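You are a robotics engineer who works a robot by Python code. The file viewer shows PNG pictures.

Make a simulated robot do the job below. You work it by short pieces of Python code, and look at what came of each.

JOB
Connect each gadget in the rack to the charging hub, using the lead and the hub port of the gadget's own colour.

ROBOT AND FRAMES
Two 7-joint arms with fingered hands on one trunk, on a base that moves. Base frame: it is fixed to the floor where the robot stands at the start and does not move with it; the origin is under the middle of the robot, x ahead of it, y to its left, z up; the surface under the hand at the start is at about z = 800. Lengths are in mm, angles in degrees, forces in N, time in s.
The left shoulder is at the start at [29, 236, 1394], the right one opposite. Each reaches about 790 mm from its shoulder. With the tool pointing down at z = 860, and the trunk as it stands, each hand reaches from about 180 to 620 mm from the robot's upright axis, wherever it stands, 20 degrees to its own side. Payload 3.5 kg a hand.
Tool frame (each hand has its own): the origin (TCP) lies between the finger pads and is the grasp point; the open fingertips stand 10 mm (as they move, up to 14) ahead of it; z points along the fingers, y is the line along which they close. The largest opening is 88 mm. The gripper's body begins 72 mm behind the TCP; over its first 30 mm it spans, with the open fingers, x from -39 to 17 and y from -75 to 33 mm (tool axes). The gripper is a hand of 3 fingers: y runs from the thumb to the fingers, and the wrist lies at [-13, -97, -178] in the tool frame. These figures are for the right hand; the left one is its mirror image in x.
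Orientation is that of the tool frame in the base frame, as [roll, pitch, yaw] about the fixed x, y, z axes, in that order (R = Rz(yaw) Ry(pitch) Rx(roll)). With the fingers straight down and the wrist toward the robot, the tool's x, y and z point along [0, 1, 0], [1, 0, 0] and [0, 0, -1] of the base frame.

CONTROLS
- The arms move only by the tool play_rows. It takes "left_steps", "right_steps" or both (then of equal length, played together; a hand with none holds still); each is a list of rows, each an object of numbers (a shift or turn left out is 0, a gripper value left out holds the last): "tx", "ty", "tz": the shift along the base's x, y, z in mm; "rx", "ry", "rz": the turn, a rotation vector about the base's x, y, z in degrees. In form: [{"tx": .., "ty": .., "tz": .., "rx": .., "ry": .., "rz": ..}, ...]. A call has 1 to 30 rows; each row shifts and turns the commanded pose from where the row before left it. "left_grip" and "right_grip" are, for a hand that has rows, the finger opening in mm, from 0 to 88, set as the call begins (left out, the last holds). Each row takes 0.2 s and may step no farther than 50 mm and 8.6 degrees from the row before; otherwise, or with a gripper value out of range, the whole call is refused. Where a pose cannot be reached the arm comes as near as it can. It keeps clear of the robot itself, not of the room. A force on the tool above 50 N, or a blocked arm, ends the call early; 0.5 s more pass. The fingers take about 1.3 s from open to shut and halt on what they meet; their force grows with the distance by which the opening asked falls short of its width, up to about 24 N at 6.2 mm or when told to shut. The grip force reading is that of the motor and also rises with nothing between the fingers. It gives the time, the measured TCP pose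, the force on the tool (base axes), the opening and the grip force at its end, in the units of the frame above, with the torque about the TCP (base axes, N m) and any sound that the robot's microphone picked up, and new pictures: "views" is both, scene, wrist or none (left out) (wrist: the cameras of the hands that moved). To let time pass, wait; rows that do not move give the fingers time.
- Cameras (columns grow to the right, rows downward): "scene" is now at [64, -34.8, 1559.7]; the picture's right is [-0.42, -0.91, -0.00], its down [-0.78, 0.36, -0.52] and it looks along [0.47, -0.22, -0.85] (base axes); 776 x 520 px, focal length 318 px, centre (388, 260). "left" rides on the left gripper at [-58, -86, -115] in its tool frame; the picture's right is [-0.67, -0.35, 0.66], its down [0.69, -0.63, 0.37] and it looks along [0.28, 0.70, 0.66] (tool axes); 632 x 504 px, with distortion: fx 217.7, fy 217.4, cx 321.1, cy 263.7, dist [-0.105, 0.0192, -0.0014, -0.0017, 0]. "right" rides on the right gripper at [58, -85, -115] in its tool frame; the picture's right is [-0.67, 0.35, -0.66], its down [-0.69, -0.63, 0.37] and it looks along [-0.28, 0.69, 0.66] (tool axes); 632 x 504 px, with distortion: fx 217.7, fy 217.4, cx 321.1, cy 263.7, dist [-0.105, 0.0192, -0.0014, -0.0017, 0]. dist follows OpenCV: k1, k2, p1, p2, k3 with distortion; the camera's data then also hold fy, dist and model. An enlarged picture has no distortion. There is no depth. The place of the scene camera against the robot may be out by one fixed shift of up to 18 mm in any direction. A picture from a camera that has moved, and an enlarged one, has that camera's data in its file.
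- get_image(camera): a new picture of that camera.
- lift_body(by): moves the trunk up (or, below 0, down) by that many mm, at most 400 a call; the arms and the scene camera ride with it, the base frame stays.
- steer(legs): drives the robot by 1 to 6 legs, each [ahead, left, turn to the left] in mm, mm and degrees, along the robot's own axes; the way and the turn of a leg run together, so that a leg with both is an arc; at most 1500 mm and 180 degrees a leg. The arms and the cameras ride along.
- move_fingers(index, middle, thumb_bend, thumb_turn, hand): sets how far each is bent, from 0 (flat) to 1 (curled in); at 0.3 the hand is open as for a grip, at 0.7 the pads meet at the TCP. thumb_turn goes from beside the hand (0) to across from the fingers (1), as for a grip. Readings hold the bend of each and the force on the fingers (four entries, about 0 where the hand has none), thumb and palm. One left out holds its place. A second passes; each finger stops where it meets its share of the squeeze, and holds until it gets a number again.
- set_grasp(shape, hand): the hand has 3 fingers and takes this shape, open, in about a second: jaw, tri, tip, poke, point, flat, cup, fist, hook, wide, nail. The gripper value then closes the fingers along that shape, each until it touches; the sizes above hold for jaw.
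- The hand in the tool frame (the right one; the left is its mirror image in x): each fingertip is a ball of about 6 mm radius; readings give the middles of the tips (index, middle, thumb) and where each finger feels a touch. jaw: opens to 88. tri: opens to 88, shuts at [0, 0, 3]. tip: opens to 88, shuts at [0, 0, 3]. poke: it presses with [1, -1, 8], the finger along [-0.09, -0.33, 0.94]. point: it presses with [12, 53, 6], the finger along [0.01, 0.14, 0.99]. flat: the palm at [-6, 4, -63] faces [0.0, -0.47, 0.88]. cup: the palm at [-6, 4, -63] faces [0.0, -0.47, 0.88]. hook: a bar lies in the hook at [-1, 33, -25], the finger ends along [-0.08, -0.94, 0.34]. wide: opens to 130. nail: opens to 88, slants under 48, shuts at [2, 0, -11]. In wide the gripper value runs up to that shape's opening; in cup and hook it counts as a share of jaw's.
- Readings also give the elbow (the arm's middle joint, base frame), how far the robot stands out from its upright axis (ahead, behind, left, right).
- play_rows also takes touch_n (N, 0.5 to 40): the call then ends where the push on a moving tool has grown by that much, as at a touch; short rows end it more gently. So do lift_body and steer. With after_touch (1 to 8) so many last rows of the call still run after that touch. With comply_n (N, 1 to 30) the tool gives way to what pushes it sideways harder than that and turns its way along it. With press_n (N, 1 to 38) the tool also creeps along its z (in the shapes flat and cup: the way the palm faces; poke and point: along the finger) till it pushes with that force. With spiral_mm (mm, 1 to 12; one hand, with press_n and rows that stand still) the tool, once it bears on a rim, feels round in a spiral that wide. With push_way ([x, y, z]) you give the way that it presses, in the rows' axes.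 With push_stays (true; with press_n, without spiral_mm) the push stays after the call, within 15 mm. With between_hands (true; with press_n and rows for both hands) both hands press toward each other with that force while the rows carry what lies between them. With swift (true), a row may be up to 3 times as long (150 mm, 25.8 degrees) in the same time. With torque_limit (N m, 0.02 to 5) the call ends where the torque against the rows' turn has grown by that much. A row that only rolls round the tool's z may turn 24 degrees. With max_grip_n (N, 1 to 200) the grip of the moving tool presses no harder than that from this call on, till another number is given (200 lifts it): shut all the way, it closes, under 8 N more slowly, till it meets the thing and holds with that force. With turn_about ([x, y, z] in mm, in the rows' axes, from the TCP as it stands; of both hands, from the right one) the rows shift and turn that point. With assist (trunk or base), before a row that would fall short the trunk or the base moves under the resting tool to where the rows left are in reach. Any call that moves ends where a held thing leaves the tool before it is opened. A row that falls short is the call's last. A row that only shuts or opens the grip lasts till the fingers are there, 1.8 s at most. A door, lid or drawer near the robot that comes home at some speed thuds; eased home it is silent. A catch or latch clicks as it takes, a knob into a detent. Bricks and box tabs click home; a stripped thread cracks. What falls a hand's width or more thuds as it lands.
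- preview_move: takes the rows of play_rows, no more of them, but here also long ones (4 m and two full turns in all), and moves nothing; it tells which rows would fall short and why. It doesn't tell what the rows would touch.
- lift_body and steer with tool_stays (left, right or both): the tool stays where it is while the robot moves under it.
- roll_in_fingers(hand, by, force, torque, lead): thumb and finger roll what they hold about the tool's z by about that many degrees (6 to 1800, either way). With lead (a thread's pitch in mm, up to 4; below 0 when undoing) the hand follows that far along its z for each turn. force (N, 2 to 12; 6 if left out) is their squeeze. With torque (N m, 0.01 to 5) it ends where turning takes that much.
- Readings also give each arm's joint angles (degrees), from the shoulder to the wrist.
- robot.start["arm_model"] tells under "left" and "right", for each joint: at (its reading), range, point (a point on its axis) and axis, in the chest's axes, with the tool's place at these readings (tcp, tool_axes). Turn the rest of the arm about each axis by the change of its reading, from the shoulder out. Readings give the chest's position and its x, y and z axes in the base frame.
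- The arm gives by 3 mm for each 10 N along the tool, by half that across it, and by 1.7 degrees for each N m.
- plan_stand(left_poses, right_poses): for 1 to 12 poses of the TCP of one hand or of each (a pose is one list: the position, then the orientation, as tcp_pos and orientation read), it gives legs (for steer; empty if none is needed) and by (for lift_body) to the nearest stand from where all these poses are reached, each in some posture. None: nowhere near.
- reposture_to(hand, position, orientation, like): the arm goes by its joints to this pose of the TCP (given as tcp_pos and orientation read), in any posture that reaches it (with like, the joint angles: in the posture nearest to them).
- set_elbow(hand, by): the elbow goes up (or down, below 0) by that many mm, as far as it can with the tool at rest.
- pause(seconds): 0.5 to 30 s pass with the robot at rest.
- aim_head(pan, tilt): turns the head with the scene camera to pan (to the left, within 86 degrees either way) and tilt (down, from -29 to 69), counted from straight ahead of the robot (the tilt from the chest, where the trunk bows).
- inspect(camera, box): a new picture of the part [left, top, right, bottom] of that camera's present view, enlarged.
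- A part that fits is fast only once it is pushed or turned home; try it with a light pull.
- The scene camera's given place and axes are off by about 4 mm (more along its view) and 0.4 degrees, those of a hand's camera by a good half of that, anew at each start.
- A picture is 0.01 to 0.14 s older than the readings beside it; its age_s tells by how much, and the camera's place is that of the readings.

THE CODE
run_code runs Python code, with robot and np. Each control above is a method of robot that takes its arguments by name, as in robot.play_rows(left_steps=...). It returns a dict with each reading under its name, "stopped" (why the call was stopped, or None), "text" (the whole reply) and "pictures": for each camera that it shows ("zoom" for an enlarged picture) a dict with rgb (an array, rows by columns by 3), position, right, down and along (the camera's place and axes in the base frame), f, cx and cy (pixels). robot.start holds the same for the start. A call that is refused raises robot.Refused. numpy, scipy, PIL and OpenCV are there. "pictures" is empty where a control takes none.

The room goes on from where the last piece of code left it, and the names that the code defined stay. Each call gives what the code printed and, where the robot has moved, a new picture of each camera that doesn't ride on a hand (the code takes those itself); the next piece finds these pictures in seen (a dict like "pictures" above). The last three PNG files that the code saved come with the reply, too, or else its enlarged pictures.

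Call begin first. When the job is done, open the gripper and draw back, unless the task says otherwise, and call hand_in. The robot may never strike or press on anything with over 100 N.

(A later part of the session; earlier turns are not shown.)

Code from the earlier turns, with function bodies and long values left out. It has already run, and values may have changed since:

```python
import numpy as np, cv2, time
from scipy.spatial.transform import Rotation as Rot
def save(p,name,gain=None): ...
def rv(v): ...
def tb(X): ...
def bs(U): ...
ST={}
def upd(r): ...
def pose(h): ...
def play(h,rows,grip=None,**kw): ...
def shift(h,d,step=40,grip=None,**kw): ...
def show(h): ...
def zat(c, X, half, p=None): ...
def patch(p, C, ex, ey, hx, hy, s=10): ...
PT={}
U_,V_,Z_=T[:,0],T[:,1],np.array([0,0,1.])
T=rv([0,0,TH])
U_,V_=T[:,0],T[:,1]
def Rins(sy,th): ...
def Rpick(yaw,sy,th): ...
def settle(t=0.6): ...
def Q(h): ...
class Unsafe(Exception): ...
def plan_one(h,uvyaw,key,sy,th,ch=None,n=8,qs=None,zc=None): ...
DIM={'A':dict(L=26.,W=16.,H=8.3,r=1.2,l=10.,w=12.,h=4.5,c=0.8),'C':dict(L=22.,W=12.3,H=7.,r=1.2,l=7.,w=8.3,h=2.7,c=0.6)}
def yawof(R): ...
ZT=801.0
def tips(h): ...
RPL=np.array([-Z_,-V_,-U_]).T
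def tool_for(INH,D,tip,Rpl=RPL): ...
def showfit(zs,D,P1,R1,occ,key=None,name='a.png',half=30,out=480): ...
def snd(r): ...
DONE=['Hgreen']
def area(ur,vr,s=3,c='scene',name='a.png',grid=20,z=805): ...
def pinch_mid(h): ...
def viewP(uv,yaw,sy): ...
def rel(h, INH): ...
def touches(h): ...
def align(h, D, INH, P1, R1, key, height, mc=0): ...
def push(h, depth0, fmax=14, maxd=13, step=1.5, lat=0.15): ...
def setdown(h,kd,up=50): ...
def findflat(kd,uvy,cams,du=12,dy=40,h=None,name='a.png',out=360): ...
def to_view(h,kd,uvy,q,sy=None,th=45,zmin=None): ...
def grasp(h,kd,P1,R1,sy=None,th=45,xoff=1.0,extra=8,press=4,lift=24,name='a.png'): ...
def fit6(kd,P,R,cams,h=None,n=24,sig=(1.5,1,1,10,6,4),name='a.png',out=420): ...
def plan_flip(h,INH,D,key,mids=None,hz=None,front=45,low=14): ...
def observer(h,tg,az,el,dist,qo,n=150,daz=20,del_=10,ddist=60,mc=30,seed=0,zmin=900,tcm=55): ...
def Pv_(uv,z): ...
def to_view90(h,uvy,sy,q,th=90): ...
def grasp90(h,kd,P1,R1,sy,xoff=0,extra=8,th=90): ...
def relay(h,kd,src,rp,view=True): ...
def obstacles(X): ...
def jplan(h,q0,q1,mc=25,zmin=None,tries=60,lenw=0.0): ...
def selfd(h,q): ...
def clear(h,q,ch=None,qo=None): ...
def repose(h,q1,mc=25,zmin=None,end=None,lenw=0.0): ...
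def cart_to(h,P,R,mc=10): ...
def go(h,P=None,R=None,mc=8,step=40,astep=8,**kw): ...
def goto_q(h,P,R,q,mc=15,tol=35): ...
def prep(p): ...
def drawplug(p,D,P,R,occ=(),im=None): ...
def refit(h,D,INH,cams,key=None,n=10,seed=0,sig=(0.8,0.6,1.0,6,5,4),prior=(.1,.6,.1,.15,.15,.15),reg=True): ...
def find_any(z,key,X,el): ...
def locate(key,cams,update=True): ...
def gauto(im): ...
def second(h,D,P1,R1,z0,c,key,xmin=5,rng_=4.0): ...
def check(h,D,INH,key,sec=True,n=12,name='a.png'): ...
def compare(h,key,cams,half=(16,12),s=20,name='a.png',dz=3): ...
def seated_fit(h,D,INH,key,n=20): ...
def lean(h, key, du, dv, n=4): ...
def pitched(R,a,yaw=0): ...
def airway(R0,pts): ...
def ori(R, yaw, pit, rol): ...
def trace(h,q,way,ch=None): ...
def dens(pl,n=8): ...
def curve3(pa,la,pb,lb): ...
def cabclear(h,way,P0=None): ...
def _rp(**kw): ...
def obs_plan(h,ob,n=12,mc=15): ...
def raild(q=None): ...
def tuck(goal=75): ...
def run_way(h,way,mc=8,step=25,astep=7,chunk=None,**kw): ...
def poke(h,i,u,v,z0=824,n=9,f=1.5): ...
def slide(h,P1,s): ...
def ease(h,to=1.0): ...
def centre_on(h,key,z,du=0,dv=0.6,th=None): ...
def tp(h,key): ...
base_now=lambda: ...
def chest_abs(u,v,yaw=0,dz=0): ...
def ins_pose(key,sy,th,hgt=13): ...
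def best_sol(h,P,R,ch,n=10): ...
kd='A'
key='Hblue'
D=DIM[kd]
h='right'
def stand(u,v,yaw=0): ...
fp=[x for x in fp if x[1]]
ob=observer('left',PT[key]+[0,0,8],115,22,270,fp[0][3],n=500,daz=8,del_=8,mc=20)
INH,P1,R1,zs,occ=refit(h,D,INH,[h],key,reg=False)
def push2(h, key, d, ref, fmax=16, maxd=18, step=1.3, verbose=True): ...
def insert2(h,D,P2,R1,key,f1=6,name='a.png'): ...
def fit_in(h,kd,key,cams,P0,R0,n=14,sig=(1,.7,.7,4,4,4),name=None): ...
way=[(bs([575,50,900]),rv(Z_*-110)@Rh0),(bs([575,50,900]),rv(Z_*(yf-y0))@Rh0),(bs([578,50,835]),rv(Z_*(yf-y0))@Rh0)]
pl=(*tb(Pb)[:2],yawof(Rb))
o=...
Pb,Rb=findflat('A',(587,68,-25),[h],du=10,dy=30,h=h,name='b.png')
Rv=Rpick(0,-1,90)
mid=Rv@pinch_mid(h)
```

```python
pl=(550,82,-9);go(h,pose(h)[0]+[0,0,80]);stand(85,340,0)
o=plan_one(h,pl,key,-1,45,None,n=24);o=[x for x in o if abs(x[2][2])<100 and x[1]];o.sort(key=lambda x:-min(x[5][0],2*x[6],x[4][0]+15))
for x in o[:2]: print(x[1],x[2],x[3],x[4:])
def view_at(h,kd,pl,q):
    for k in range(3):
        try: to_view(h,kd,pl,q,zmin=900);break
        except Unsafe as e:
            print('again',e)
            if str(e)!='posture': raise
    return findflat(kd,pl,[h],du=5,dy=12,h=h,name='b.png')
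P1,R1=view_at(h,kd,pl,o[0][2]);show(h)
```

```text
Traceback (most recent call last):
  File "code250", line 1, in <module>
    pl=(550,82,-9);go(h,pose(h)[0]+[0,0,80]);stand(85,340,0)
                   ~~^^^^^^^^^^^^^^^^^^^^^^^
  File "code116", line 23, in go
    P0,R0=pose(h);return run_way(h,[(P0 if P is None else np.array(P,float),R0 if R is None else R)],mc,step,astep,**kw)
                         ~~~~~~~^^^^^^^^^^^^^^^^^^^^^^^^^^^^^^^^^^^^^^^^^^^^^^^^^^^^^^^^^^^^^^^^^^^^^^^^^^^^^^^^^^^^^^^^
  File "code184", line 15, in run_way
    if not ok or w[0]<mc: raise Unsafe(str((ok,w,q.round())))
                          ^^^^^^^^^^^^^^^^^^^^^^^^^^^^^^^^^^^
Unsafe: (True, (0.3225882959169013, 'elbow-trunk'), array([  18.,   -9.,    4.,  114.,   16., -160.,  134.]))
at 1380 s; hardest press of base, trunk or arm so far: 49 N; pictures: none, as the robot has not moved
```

```python
go(h,bs([570,-10,930]));stand(85,340,0)
o=plan_one(h,pl,key,-1,45,None,n=24);o=[x for x in o if abs(x[2][2])<100 and x[1]];o.sort(key=lambda x:-min(x[5][0],2*x[6],x[4][0]+15))
for x in o[:2]: print(x[1],x[2],x[3],x[4:])
def view_at(h,kd,pl,q):
    for k in range(3):
        try: to_view(h,kd,pl,q,zmin=900);break
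        except Unsafe as e:
            print('again',e)
            if str(e)!='posture': raise
    return findflat(kd,pl,[h],du=5,dy=12,h=h,name='b.png')
P1,R1=view_at(h,kd,pl,o[0][2]);show(h)
```

```text
base [ 84.08 339.74] 0.0 None
True [ 18.  23. -38. 100. 105. 128. -77.] [  65.   58. -110.   64.   28.   34.  -19.] ((26.18965656455316, 'knuckle-table'), (26.430161938599, 'knuckle-plugHblack'), 27)
True [ 10.   7. -22. 100.  99. 111. -82.] [  64.   59. -107.   64.   24.   33.  -16.] ((26.191666361888792, 'knuckle-table'), (26.430087804154503, 'knuckle-plugHblack'), 29)
path 2 (np.float64(33.282084662653816), 'tcp') [523.  46. 911.] [ 637.  296. 1202.]
posture differs [ 44.  48. -58. 110.  87.  64. -14.] [ 20.  14. -17. 108.  65.  13.   7.]
again posture
found A [550.7   83.74] -11.0 [0.99 0.99 0.99]
right tb [523.29  67.57 837.7 ] z [ 0.7  -0.11 -0.71] y [-0.16 -0.99  0.  ] F [-0.6, -0.1, 0.6] w 23.9 ff [0.1, 0.0, 0.1, 0.0, 0.0, 0.1] q [ 12.  24. -39. 101. 106. 123. -70.] elb [186.  -4. 969.]
at 1396 s; hardest press of base, trunk or arm so far: 49 N; pictures: scene, b.png
```

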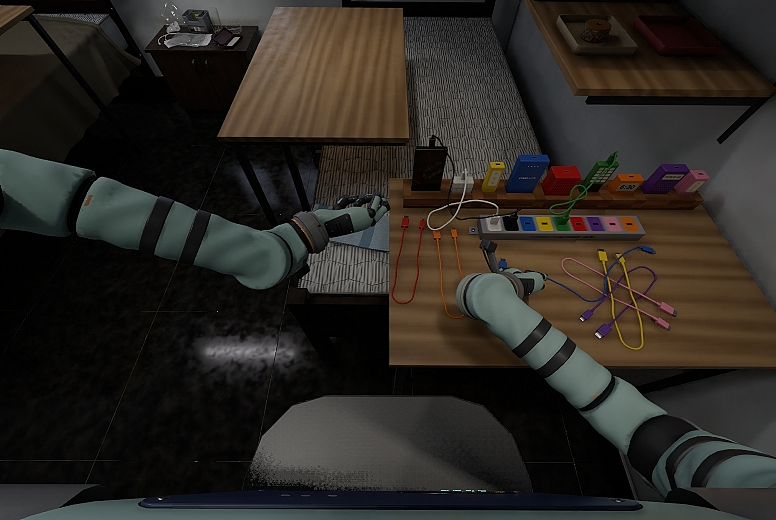

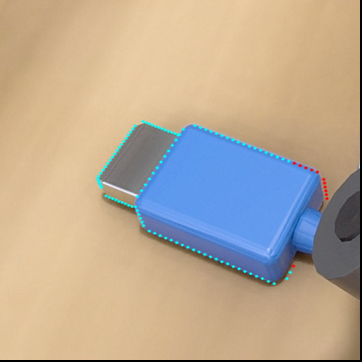

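```python
INH=grasp(h,kd,P1,R1,th=45,xoff=0.5,name='c.png');ang=np.degrees(np.arccos(INH[1][2,0]));rl=np.array(rel(h,INH));print('in-hand angle',ang)
assert abs(rl[:,2]).max()<2.9 and 38<ang<54
fp=plan_flip(h,INH,D,key,mids=[[545,30,885],[545,50,900]],front=70);fp=[x for x in fp if x[1]];print(cabclear(h,fp[0][2]))
run_way(h,fp[0][2][:-1],step=18,astep=6);settle(.5);show(h)
INH,P1,R1,zs,occ=refit(h,D,INH,[h],key,reg=False);showfit(zs,D,P1,R1,occ,name='b.png')
ob=observer('left',PT[key]+[0,0,8],118,16,280,fp[0][3],n=400,daz=6,del_=5,mc=20);op=obs_plan('left',ob,n=12)
```

```text
STOP stopped in row 9 (right hand): the force on the tool changed by as much as was asked; the commanded pose now lies on the row's line, as far along as the tool got
tips [546.43  65.78 807.27 552.69 102.76 807.8 ] F [-0.78 -0.39  1.82] [0.0, 3.8, 0.0, 0.0, 0.0, 0.0]
 touches [[547.1, 66.0, 800.2], None, None]
closed [549.57  72.76 807.08 552.47  97.53 808.77] 11.6 [13.8, 0.0, 0.1, 0.0, 11.0, 0.0]
fit [0.94 0.91 0.8 ] [1.0] moved [ 2.83 -0.42  1.28] [ -1.4 -11.4   0. ] tips [[-2.5, -11.4, -0.7], [-3.4, 12.8, 2.3]] reg []
 w 10.6 10.1
in-hand angle 56.26873626625819
Traceback (most recent call last):
  File "code252", line 2, in <module>
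    assert abs(rl[:,2]).max()<2.9 and 38<ang<54
           ^^^^^^^^^^^^^^^^^^^^^^^^^^^^^^^^^^^^
AssertionError
at 1413 s; hardest press of base, trunk or arm so far: 49 N; pictures: scene, c.png
```

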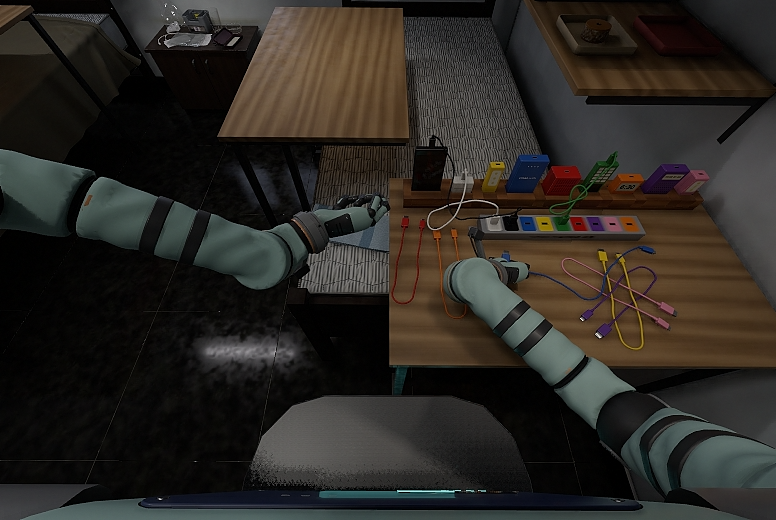

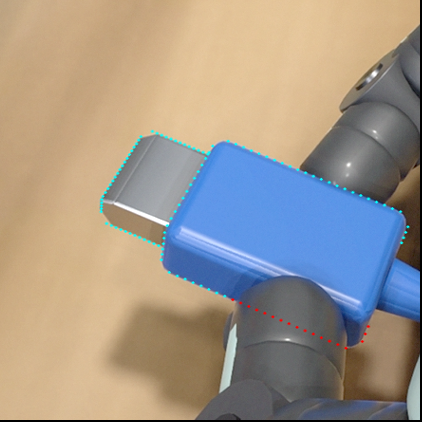

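```python
z=tips(h)[[0,2],2].mean();shift(h,[0,0,-(z-ZT-6-6)],step=6)
r=play(h,[dict(tz=-1.2)]*8,touch_n=2);r=play(h,[{}]*3,press_n=4,push_way=[0,0,-1]);print(r[h+'_finger forces'],(tips(h)@T)[[0,2],2]);touches(h)
play(h,[dict(tz=4)]*5);settle(.5)
INH,P1,R1,zs,occ=refit(h,D,INH,[h],n=20,sig=(1,.6,1,5,8,4));showfit(zs,D,P1,R1,occ,half=26);print('in-hand angle',np.degrees(np.arccos(INH[1][2,0])))
```

```text
STOP stopped in row 6 (right hand): the force on the tool changed by as much as was asked; the commanded pose now lies on the row's line, as far along as the tool got
[26.4, 0.1, 0.0, 0.0, 21.7, 0.1] [805.49 806.  ]
fit [1. 1. 1.] [1.0] moved [-0.02  0.3   0.49] [ 4.5 -0.6  2.1] tips [[-2.6, -11.2, -0.6], [-3.8, 12.5, -0.6]] reg []
in-hand angle 56.76918561956551
at 1419 s; hardest press of base, trunk or arm so far: 49 N; pictures: scene, a.png
```

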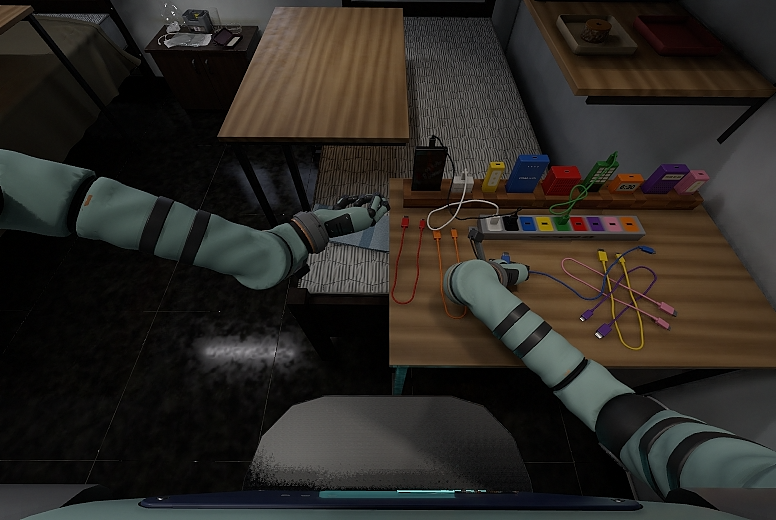

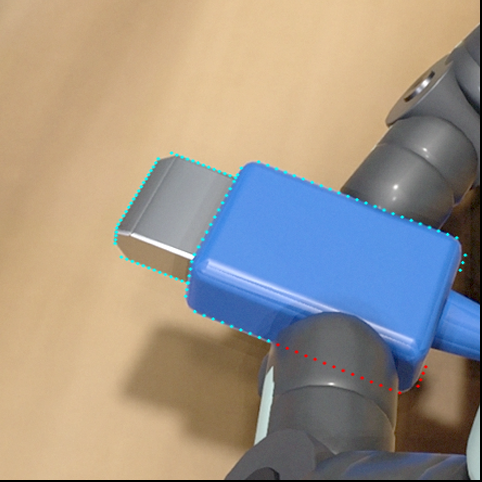

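```python
fp=plan_flip(h,INH,D,key,mids=[[545,30,890],[545,50,910]],front=70);fp=[x for x in fp if x[1]];print(cabclear(h,fp[0][2]))
run_way(h,fp[0][2][:-1],step=18,astep=6);settle(.5);show(h)
INH,P1,R1,zs,occ=refit(h,D,INH,[h],key,reg=False);showfit(zs,D,P1,R1,occ,name='b.png')
ob=observer('left',PT[key]+[0,0,8],118,16,280,fp[0][3],n=400,daz=6,del_=5,mc=20);op=obs_plan('left',ob,n=12)
run_way('left',op[0][1],mc=10,step=40,astep=8)
Pt,Rt=tool_for(INH,D,PT[key]+[0,0,10]);go(h,Pt,Rt,step=10,mc=0);settle(.5)
INH,P1,R1,zs,occ=refit(h,D,INH,[h,'left'],key,reg=False);align(h,D,INH,P1,R1,key,6)
INH,P1,R1,P2=check(h,D,INH,key)
```

```text
15.480807482239321 True (array([  58.,   56., -104.,   58.,   35.,   43.,  -39.]), (18.48080748223932, 'knuckle-plugHblack'), 36)
14.48078201928498 True (array([  59.,   56., -105.,   58.,   36.,   44.,  -40.]), (18.48078201928498, 'knuckle-plugHblack'), 36)
6.0 False (array([ 52.,  -0.,  90.,  58., 161., 109., -30.]), (18.48524749788222, 'knuckle-plugHblack'), 3)
[(77, 'black', 'thumb'), (82, 'black', 'thumb'), (97, 'black', 'knuckle'), (98, 'black', 'knuckle'), (104, 'black', 'knuckle'), (67, 'black', 'knuckle'), (-1, 'green', 'thumb')]
right tb [596.02  17.89 864.2 ] z [ 0.83  0.05 -0.55] y [-0.03  1.    0.04] F [0.3, -0.5, 0.6] w 9.6 ff [10.6, 0.0, 0.0, 0.1, 10.5, 0.0] q [ 52.  71. -96.  85.  44.  32. -52.] elb [ 279. -150. 1192.]
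fit [0.99 0.99 0.99] [1.0] moved [ 1.13 -0.26  0.13] [-1.8 -0.8 -0.6] tips [[-2.2, -11.8, -0.0], [-2.7, 13.2, 1.5]] reg []
  tip-port [-72.49   4.19  12.19] ang [-1.5 -1.2 -0.5]
obs [633. 130. 989.] [  71.   -4. -103.   49.  100.   61. -128.] ((64.35993410333037, 'cam-table'), 120, 15, 243)
obs [632. 121. 981.] [  75.   -3. -105.   52.  108.   52. -134.] ((76.6391926658057, 'cam-table'), 117, 17, 253)
way [633. 130. 989.] [  71.   -4. -103.   49.  100.   61. -128.] ((64.4311484697264, 'cam-table'), np.float64(18.663381833490007), (77, 'black', 'thumb'), (120, 15, 243))
way [632. 121. 981.] [  75.   -3. -106.   52.  108.   52. -134.] ((62.457142895124065, 'knuckle-other knuckle'), np.float64(20.109605688626022), (75, 'black', 'thumb'), (117, 17, 253))
fit [0.9 0.9 0.9] [0.91, 0.89] moved [-0.02  0.35  0.61] [ 1.9 -1.1  0.8] tips [[-2.4, -12.1, -0.2], [-2.5, 12.9, 0.5]] reg []
  tip-port [-0.88 -0.94 10.44] ang [ 2.  -1.1  0.6]
fit [0.89 0.88 0.88] [0.89] moved [-0.   -0.2  -0.23] [ 0.6  0.2 -0.2] tips [[-2.3, -11.9, 0.2], [-2.6, 13.1, 0.6]] reg [array([ 0.03, -0.23, -0.5 ])]
  tip-port [ 0.46 -0.89  5.56] ang [ 0.7 -0.2 -0.1]
second view: score 0.92 slide 1.00 across -0.00 reg [ 0.85  0.55 -0.12] tip-port [ 1.23 -0.29  5.37]
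at 1438 s; hardest press of base, trunk or arm so far: 49 N; pictures: scene, b.png, a.png
```

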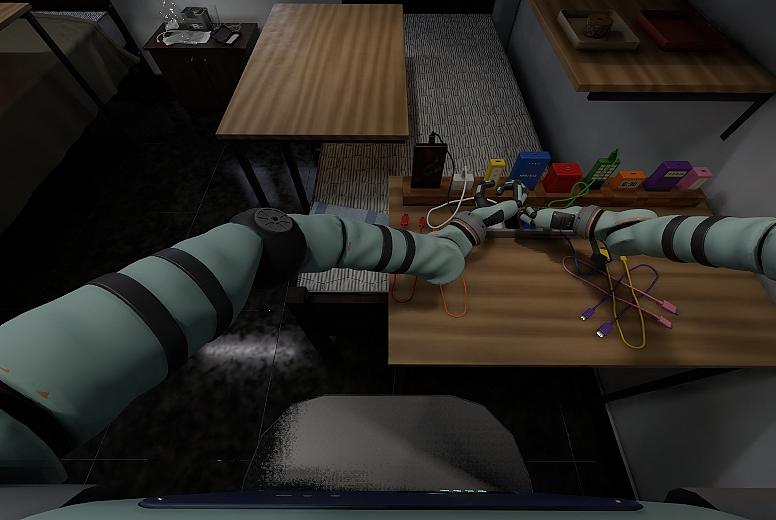

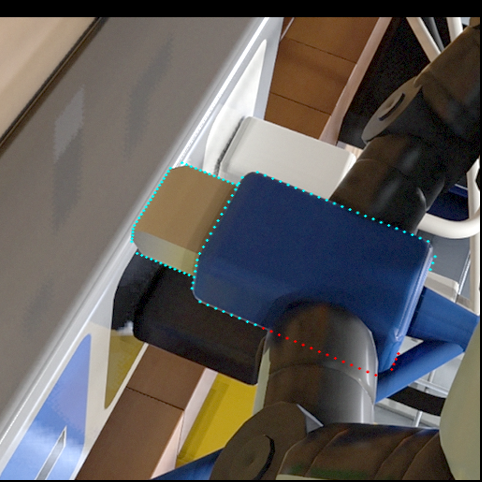

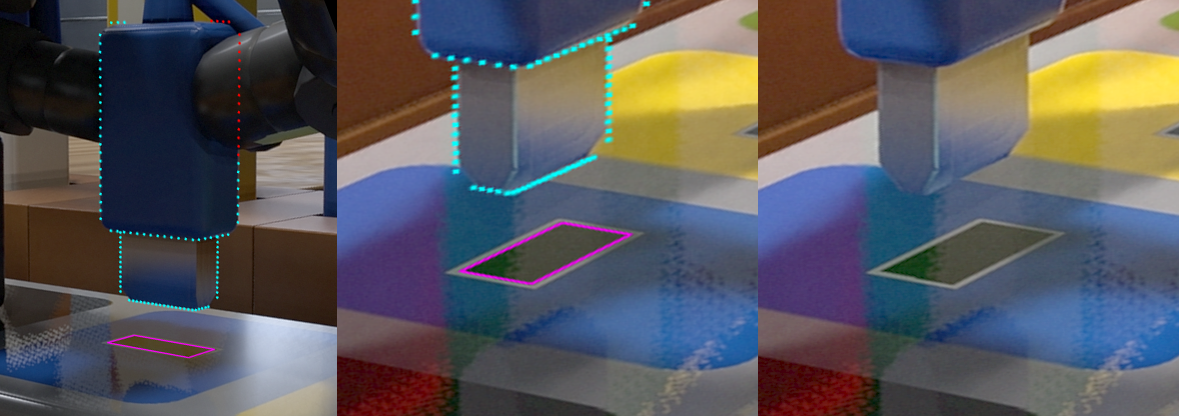

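```python
def servo(h,kd,key,cams,Pk,Rk,fmax=15,n=8,step=1.5,gain=0.9,name='a.png',twist=True):
    sn=False;D=DIM[kd]
    for i in range(n):
        Pk,Rk=fit_in(h,kd,key,cams,Pk,Rk,n=6,sig=(1,.5,.5,2.5,2.5,2.5),name=name)
        w=Rot.from_matrix(RPL@Rk.T).as_rotvec(degrees=True)*gain
        if not twist: w[2]=0
        w=np.where(abs(w)<0.8,0,np.clip(w,-3.5,3.5));w[2]*=0.6;piv=PT[key]-pose(h)[0];z0=tips(h)[[0,2],2].mean()
        r=play(h,[dict(tz=-step/3,rx=w[0]/3,ry=w[1]/3,rz=w[2]/3)]*3+[{}]*2,turn_about=[float(x) for x in piv]);F=tb(r[h+'_mean force'])
        print('    F',F.round(1),'tips',tp(h,key),snd(r));Pk=Pk+[0,0,np.clip(tips(h)[[0,2],2].mean()-z0,-1.5,0)];Rk=rv(w*0.5)@Rk
        if any('snap' in s for s in snd(r)): sn=True;break
        if r['stopped'] or F[2]>fmax: break
    Pk,Rk=fit_in(h,kd,key,cams,Pk,Rk,n=6,name=name);return Pk,Rk,sn
def start_in(h,D,P2,R1,key,f1=3.5):
    e=P2+R1[:,0]*(D['L']/2+D['l'])-PT[key]
    shift(h,[-e[0],-e[1],-(e[2]-2.5)],step=1.2);play(h,[{}]*2);print('ref',tp(h,key))
    d,sn=push(h,2.5,fmax=f1,step=1.2,maxd=5,lat=0.15);return PT[key]+[0,0,D['L']/2+D['l']-2]
Pk=start_in(h,D,P2,R1,key)
Pk,Rk,sn=servo(h,kd,key,[h,'left'],Pk,RPL,fmax=12,n=6)
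```

```text
ref [[-0.5, 10.0, 27.8], [-1.2, -15.0, 28.0]]
1.3:[-0.2, -0.2, -0.1] 0.1:[-0.4, -0.1, 0.2] -1.1:[0.4, -0.4, 1.5] -2.3:[0.2, 0.0, 0.7] -3.5:[-0.1, -0.4, 2.2] -4.7:[0.4, 1.0, 3.2] -5.9:[-0.5, 2.2, 5.2] [] w 8.8 25.6
in port: score 0.82 lean u 1.1 v 4.7 twist -2.4 tip [-0.9 -1.4 -1.9]
    F [0.7 1.4 7.2] tips [[0.9, 11.1, 23.6], [0.6, -12.6, 24.5]] []
in port: score 0.79 lean u 0.8 v 3.2 twist -3.3 tip [-1.1 -1.  -2.1]
    F [0.7 2.6 6.8] tips [[0.3, 9.9, 20.8], [-0.7, -13.9, 20.5]] []
in port: score 0.84 lean u 0.1 v -0.2 twist -1.5 tip [-1.3 -0.7 -3.4]
    F [0.5 1.9 7.6] tips [[0.3, 10.3, 21.5], [-0.9, -13.5, 21.2]] []
in port: score 0.84 lean u -1.1 v -1.0 twist -1.1 tip [-1.2 -0.6 -3.7]
    F [0.7 2.2 9.3] tips [[1.7, 10.2, 19.9], [0.5, -12.5, 19.5]] []
in port: score 0.78 lean u -0.6 v -0.2 twist -0.9 tip [-0.9 -1.1 -4.5]
    F [1.3 2.9 9.7] tips [[1.3, 10.4, 16.6], [-0.2, -12.1, 16.4]] []
in port: score 0.80 lean u -2.2 v -1.5 twist -2.4 tip [-0.5 -0.5 -7.2]
    F [-0.9  2.   8. ] tips [[2.0, 10.5, 16.3], [-0.0, -12.0, 16.4]] []
in port: score 0.83 lean u -1.0 v -0.4 twist -0.5 tip [-0.8 -0.6 -7.6]
at 1453 s; hardest press of base, trunk or arm so far: 49 N; pictures: scene, a.png
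```

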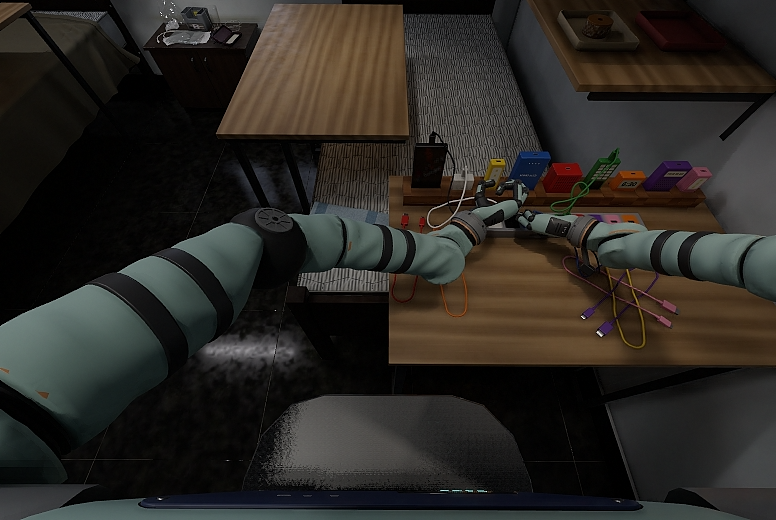

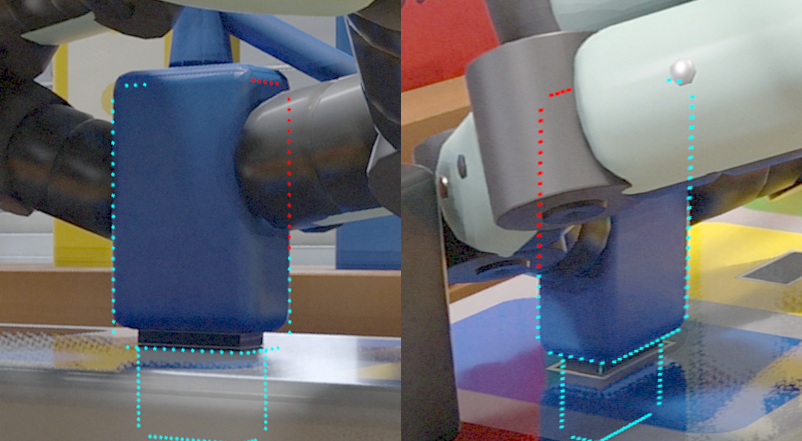

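```python
print(clear(h,Q(h)))
Pk,Rk,sn=servo(h,kd,key,[h,'left'],Pk,Rk,fmax=14,n=4,step=1.3,twist=False,gain=0.6)
```

```text
(17.870805234932163, 'cam-table')
in port: score 0.83 lean u -1.0 v -0.3 twist -0.6 tip [-0.8 -0.6 -7.6]
    F [ 0.3  1.6 10.1] tips [[0.8, 10.2, 15.0], [-1.2, -12.2, 15.1]] ['heard: snap']
in port: score 0.82 lean u -0.8 v -0.9 twist -1.4 tip [-0.7 -0.9 -8.5]
at 1454 s; hardest press of base, trunk or arm so far: 49 N; pictures: scene, a.png
```

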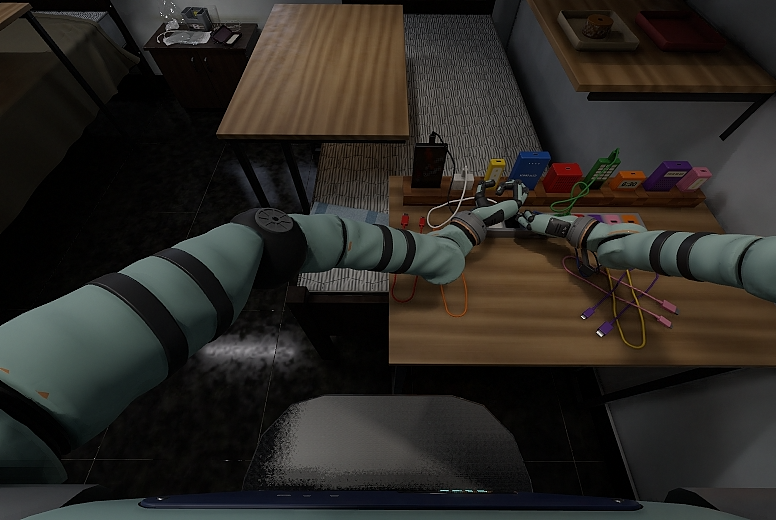

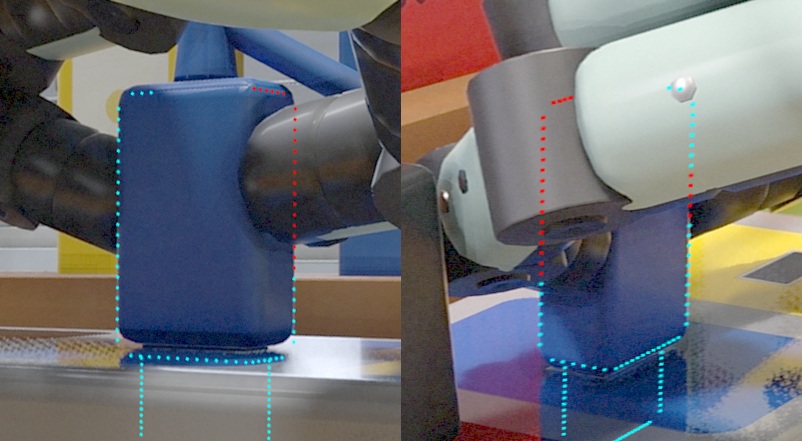

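```python
def release(h,gp,back=45,up=12):
    r=play(h,[dict(tz=-0.7)]*2+[{}]*2);print('home',r[h+'_mean force'][2],snd(r));ease(h,4.5)
    play(h,[{}]*3,grip=gp);print('open F',tb(ST[h+'_mean force']),ST[h+'_finger forces'])
    Ph,Rh=pose(h);shift(h,[0,0,4],step=2);r=shift(h,-Rh[:,2]*back+[0,0,up],step=8,touch_n=4);settle(.5);print(snd(r))
def hubview(c,keys,name='a.png',s=8):
    ims=[]
    for k in keys:
        z=zat(c,PT[k]+[0,0,12],53);X=PT[k]+[0,0,12];v=X-z['position'];v/=np.linalg.norm(v);ex=np.cross(v,Z_);ex/=np.linalg.norm(ex)
        ims.append(gauto(patch(z,X,ex,np.cross(v,ex),15,22,s)))
    save(np.hstack(ims),name)
release(h,21);DONE.append(key);hubview('left',['Hwhite','Hblack','Hblue','Hgreen']);save(zat('scene',bs([620,-60,850]),100),'b.png')
```

```text
home 10.34 []
eased 4.24
open F [-1.18 -2.25  0.52] [4.4, 0.3, 0.0, 0.0, 0.0, 0.0]
[]
at 1464 s; hardest press of base, trunk or arm so far: 49 N; pictures: scene, a.png, b.png
```

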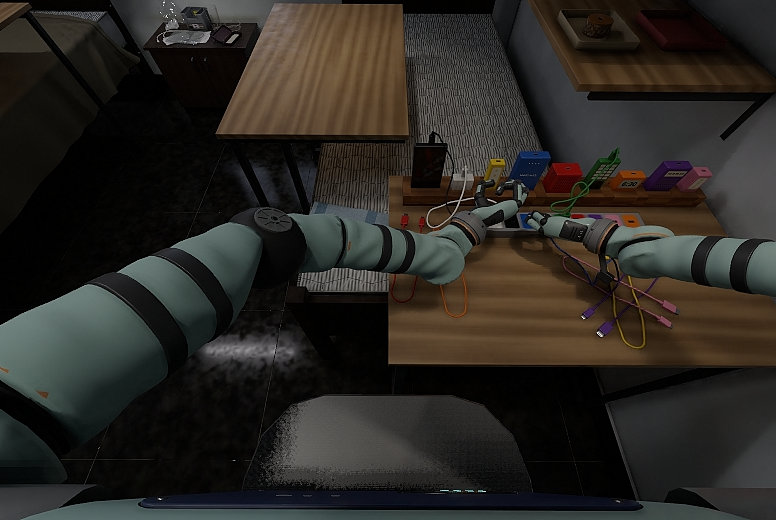

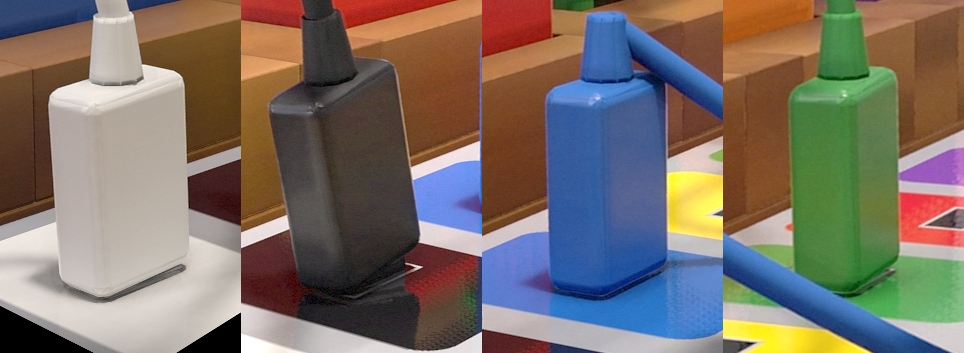

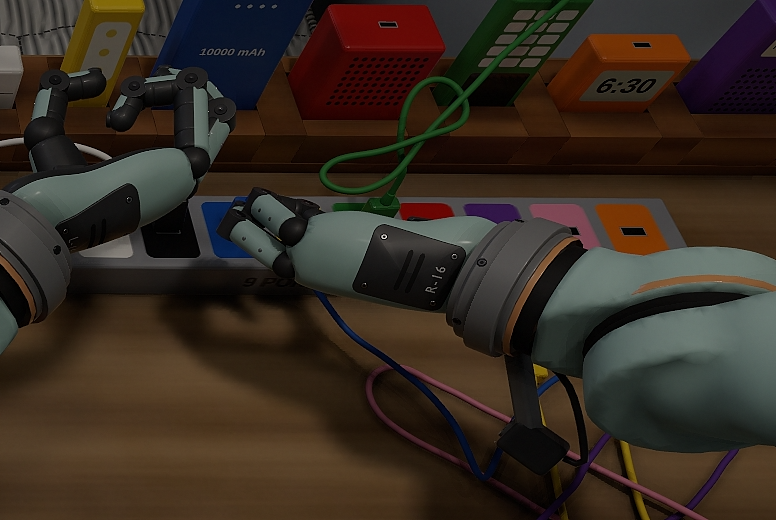

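```python
k2='Hblack';DONE.remove(k2)
Ph,Rh=pose(h);go(h,Ph+bs([-35,0,20]),Rins(1,45),step=10,astep=4);upd(robot.set_grasp(shape='tip',hand='right'));play(h,[{}]*5,grip=22)
Pk,Rk=fit_in(h,'A',k2,[h,'left'],PT[k2]+bs([1,3,15.5]),rv(-U_*10)@RPL,n=24,name='b.png')
Rn=Rins(1,45);tg=Pk-Rk[:,0]*3;Pn=tg-Rn@pinch_mid(h)
run_way(h,[(Pn+bs([-32,0,14]),Rn),(Pn+bs([-8,0,3]),Rn)],step=5,mc=-8,touch_n=3);settle(.5);print(tp(h,k2),ST[h+'_finger forces'])
compare(h,k2,[h,'left'],half=(32,24),s=7,dz=15)
```

```text
in port: score 0.87 lean u 1.9 v 11.3 twist -3.0 tip [-0.5 -1.5 -8.9]
[[-6.1, 18.5, 18.1], [-6.2, -16.4, 19.9]] [0.0, 0.1, 0.0, 0.0, 0.1, 0.0]
right right is [ 0.54 -0.84  0.  ] view [ 0.8   0.52 -0.29]
left right is [-0.8 -0.6  0. ] view [ 0.58 -0.77 -0.27]
at 1474 s; hardest press of base, trunk or arm so far: 49 N; pictures: scene, b.png, a.png
```

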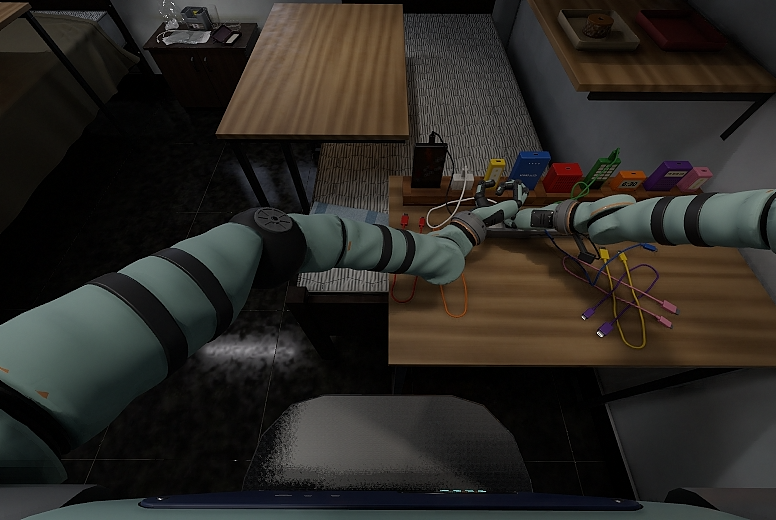

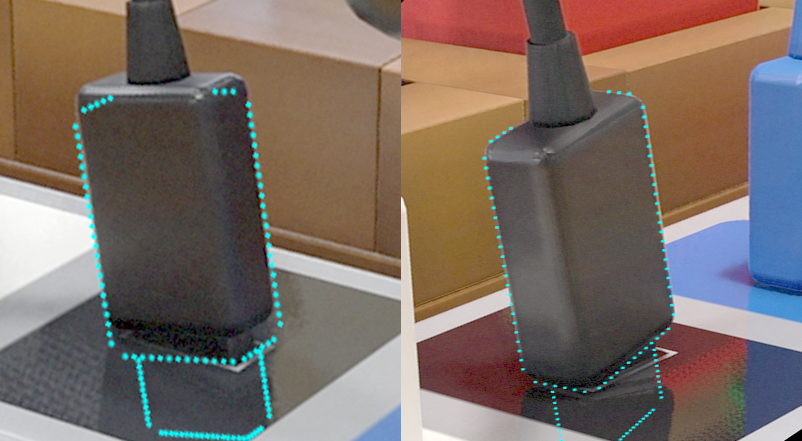

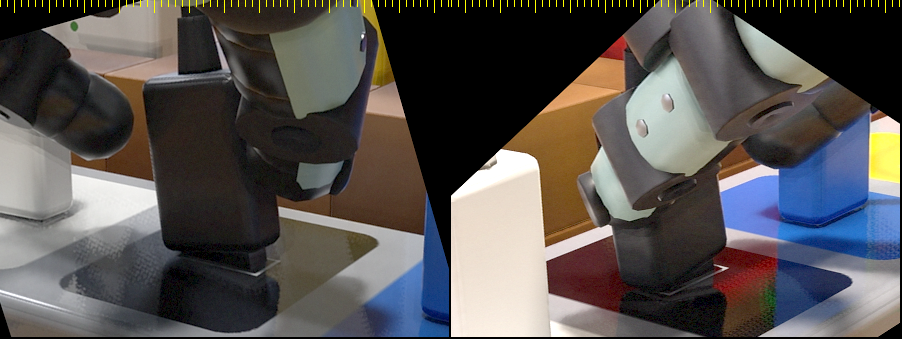

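```python
shift(h,bs([6.3,0.8,-0.5]),step=1.5);r=play(h,[{}]*6,grip=0,max_grip_n=200);print(tp(h,k2),r[h+'_finger forces'],tb(r[h+'_mean force']),snd(r))
shift(h,bs([0,-2.2,0]),step=.7)
Pk,Rk,sn=servo(h,'A',k2,[h,'left'],PT[k2]+[0,0,14.5],rv(-U_*5)@RPL,fmax=11,n=7,step=1.3,twist=False)
```

```text
[[2.1, 14.9, 18.1], [2.1, -8.4, 19.5]] [24.3, 0.1, 0.0, 0.1, 24.4, 0.1] [ 0.03 -0.02  0.16] []
in port: score 0.73 lean u 0.8 v 4.9 twist -1.4 tip [-0.7 -0.7 -8.3]
    F [0.  2.1 2.4] tips [[0.1, 11.1, 19.8], [-1.0, -11.7, 19.3]] []
in port: score 0.84 lean u -0.2 v 2.2 twist 1.0 tip [-1.  -1.1 -8.5]
    F [0.4 2.2 5.3] tips [[1.0, 10.4, 19.3], [0.5, -12.9, 17.4]] []
in port: score 0.85 lean u -0.6 v 0.1 twist 0.8 tip [-0.2 -1.6 -8.5]
    F [0.6 2.2 7.6] tips [[-0.1, 9.8, 17.7], [-0.6, -13.4, 15.8]] []
in port: score 0.93 lean u -2.3 v -0.4 twist -1.1 tip [ 0.5 -0.7 -8.5]
    F [0.4 2.4 7.8] tips [[0.4, 9.4, 16.3], [-0.2, -13.9, 14.6]] []
in port: score 0.87 lean u 0.2 v 0.7 twist -1.8 tip [  0.4  -1.2 -11.2]
    F [-0.   2.1  8.6] tips [[-0.7, 10.3, 17.0], [-0.7, -12.0, 16.7]] []
in port: score 0.98 lean u 1.3 v 1.6 twist -2.0 tip [ -0.1  -1.  -10.1]
    F [-0.5  2.1  8.4] tips [[1.0, 10.2, 15.0], [0.9, -12.6, 14.9]] []
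in port: score 0.95 lean u 0.6 v 0.3 twist -2.4 tip [ -0.3  -0.5 -10.3]
    F [-1.2  2.2  9.9] tips [[1.2, 10.2, 14.9], [1.1, -12.6, 14.8]] []
in port: score 0.96 lean u 1.6 v -1.4 twist -3.1 tip [ -0.4   0.1 -10.4]
at 1486 s; hardest press of base, trunk or arm so far: 49 N; pictures: scene, a.png
```

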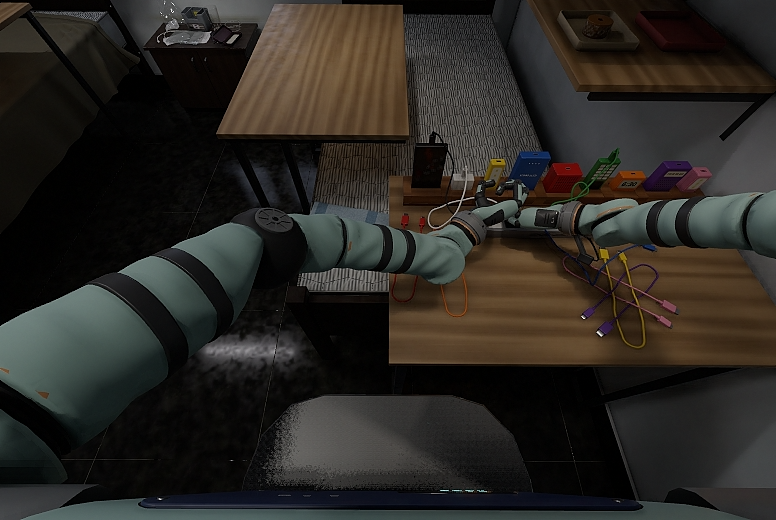

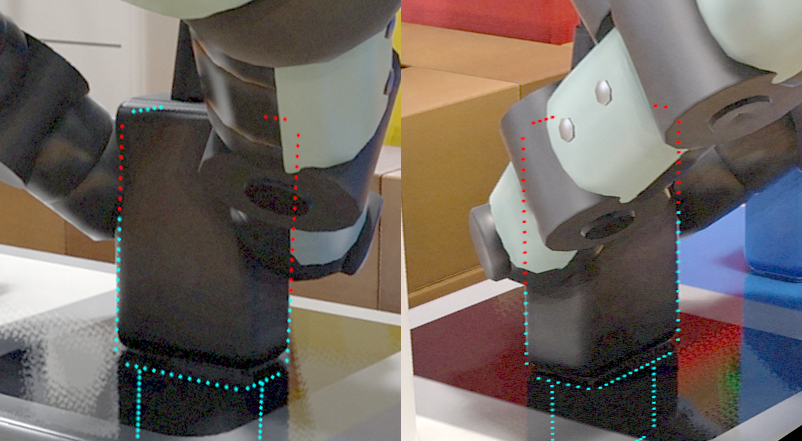

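```python
d2,sn=push(h,0,fmax=13,maxd=3,step=1.2,lat=0);compare(h,k2,[h,'left'],half=(17,17),s=14,dz=11,name='b.png')
release(h,20,back=40,up=5);DONE.append(k2);hubview('left',['Hwhite','Hblack','Hblue','Hgreen'])
```

```text
-1.2:[-1.7, 1.7, 10.9] -2.4:[-1.9, 1.4, 13.0] -3.6:[-2.5, 0.8, 14.9] [] w 6.0 27.0
right right is [ 0.59 -0.81  0.  ] view [ 0.79  0.58 -0.21]
left right is [-0.8  -0.61  0.  ] view [ 0.58 -0.76 -0.29]
home 16.25 []
eased 4.55
open F [-0.02  0.13  0.13] [0.1, 0.0, 0.1, 0.0, 0.0, 0.0]
[]
at 1500 s; hardest press of base, trunk or arm so far: 49 N; pictures: scene, b.png, a.png
```

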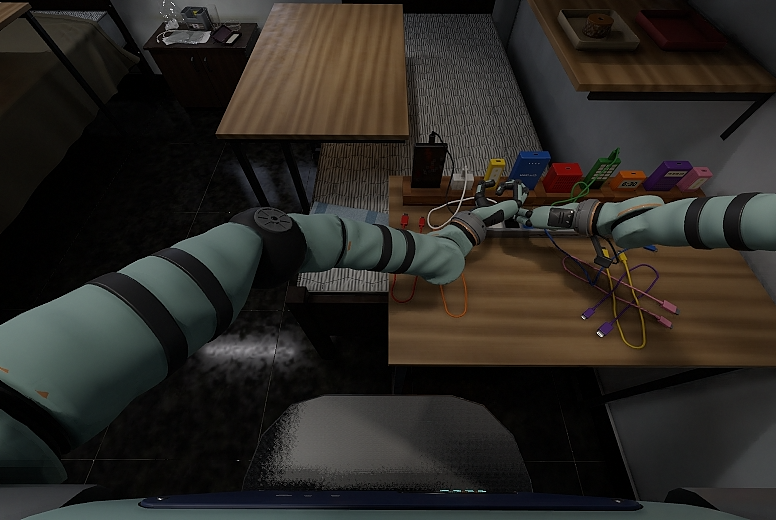

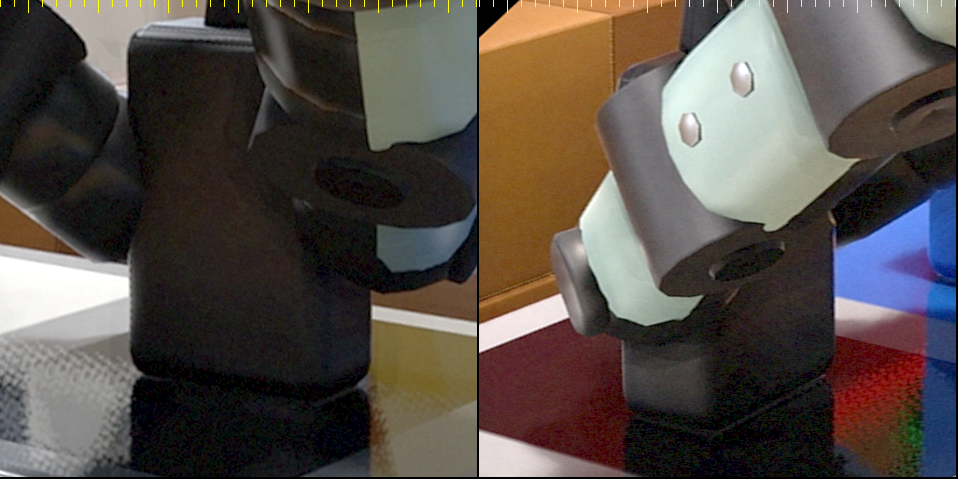

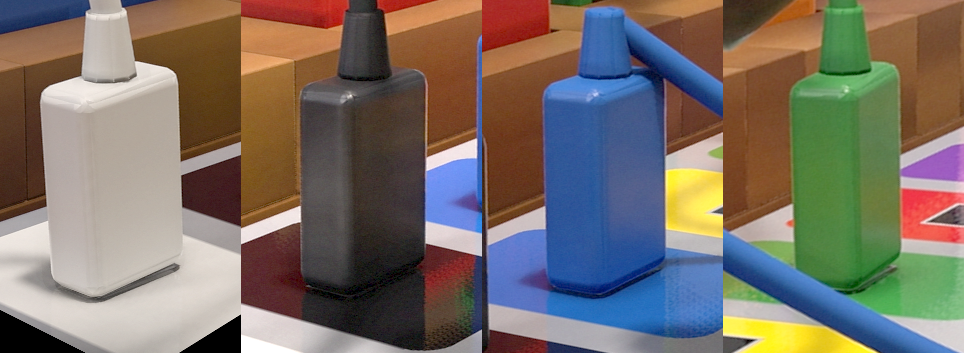

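```python
Pl,Rl=pose('left');go('left',Pl+bs([-30,200,40]),Rl)
Ph,Rh=pose(h);go(h,Ph+bs([-50,0,60]),Rh,step=15);go(h,bs([570,-20,980]),Rpick(-100,1,90),step=25,astep=7);show(h)
for i in range(4):
    e=ST['right_elbow'][2]
    if e<1050: break
    r=upd(robot.set_elbow(hand='right',by=-min(120,e-1020)));print(r['stopped'],Q(h).round(),tb(ST['right_elbow']).round())
upd(robot.set_grasp(shape='nail',hand='right'));play(h,[{}]*3,grip=20)
area((340,700),(-400,60),s=2.1)
```

```text
right tb [568.4  -19.85 981.4 ] z [ 0. -0. -1.] y [ 0.98 -0.17  0.  ] F [0.5, 0.7, 0.1] w 21.7 ff [0.0, 0.0, 0.0, 0.0, 0.0, 0.1] q [ 24.  66. -21. 112.  68. -86.  74.] elb [ 224. -162. 1129.]
None [  19.   38.    3.  112.   63. -109.   59.] [ 228.  -79. 1019.]
at 1511 s; hardest press of base, trunk or arm so far: 49 N; pictures: scene, a.png
```

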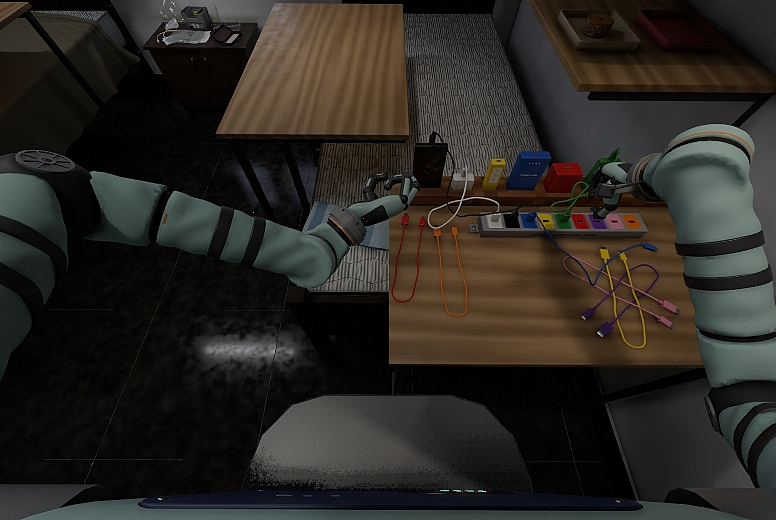

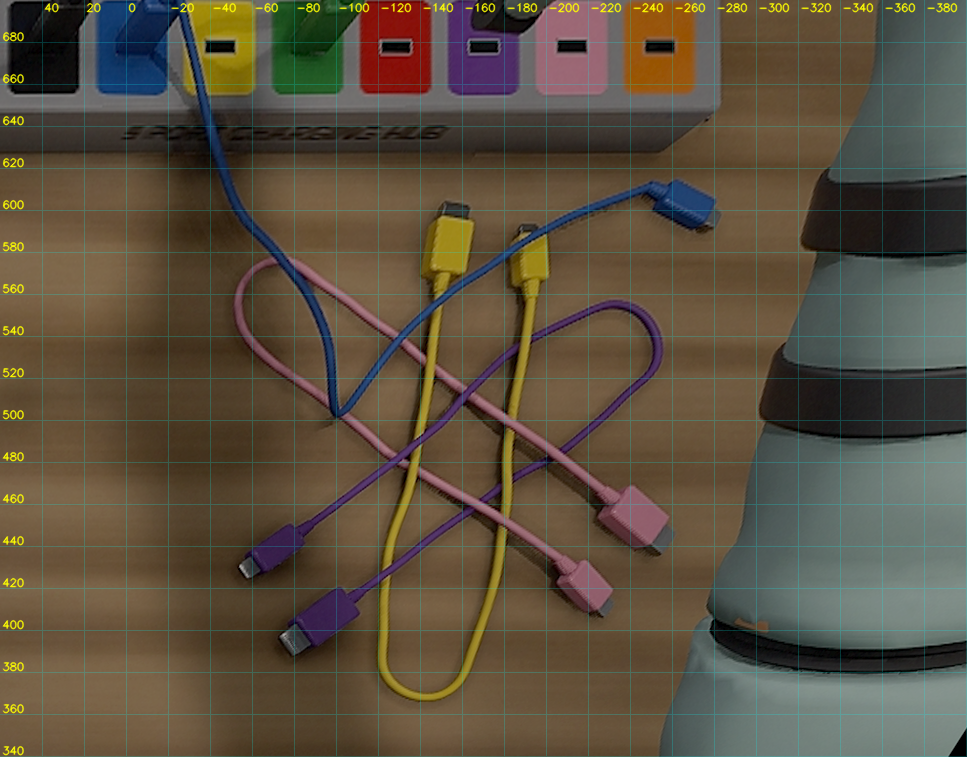

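```python
srcC=(602,-265,-118);stand(100,120,0)
Rv=Rpick(srcC[2],1,90);go(h,bs([600,-262,900]),Rv,step=25);go(h,viewP(srcC[:2],srcC[2],1)+[0,0,32],Rv,step=15,mc=3);settle(.5);print(raild())
P1,R1=findflat('C',srcC,[h],du=6,dy=15,h=h,name='b.png');P6,R6=fit6('C',P1,R1,[h],h=h,n=10,sig=(1.5,1,1,10,4,4),name=None);save(zat(h,P1,90),'a.png')
```

```text
base [ 99.69 118.7 ] 0.6000000000000014 None
120.29576554036777
found C [ 600.94 -264.27] -117.4 [0.97 0.97 0.97]
fit6 [ 600.93 -264.06  805.22] [  -4.8   -0.2 -117.4] [0.98 0.98 0.98]
at 1517 s; hardest press of base, trunk or arm so far: 49 N; pictures: scene, b.png, a.png
```

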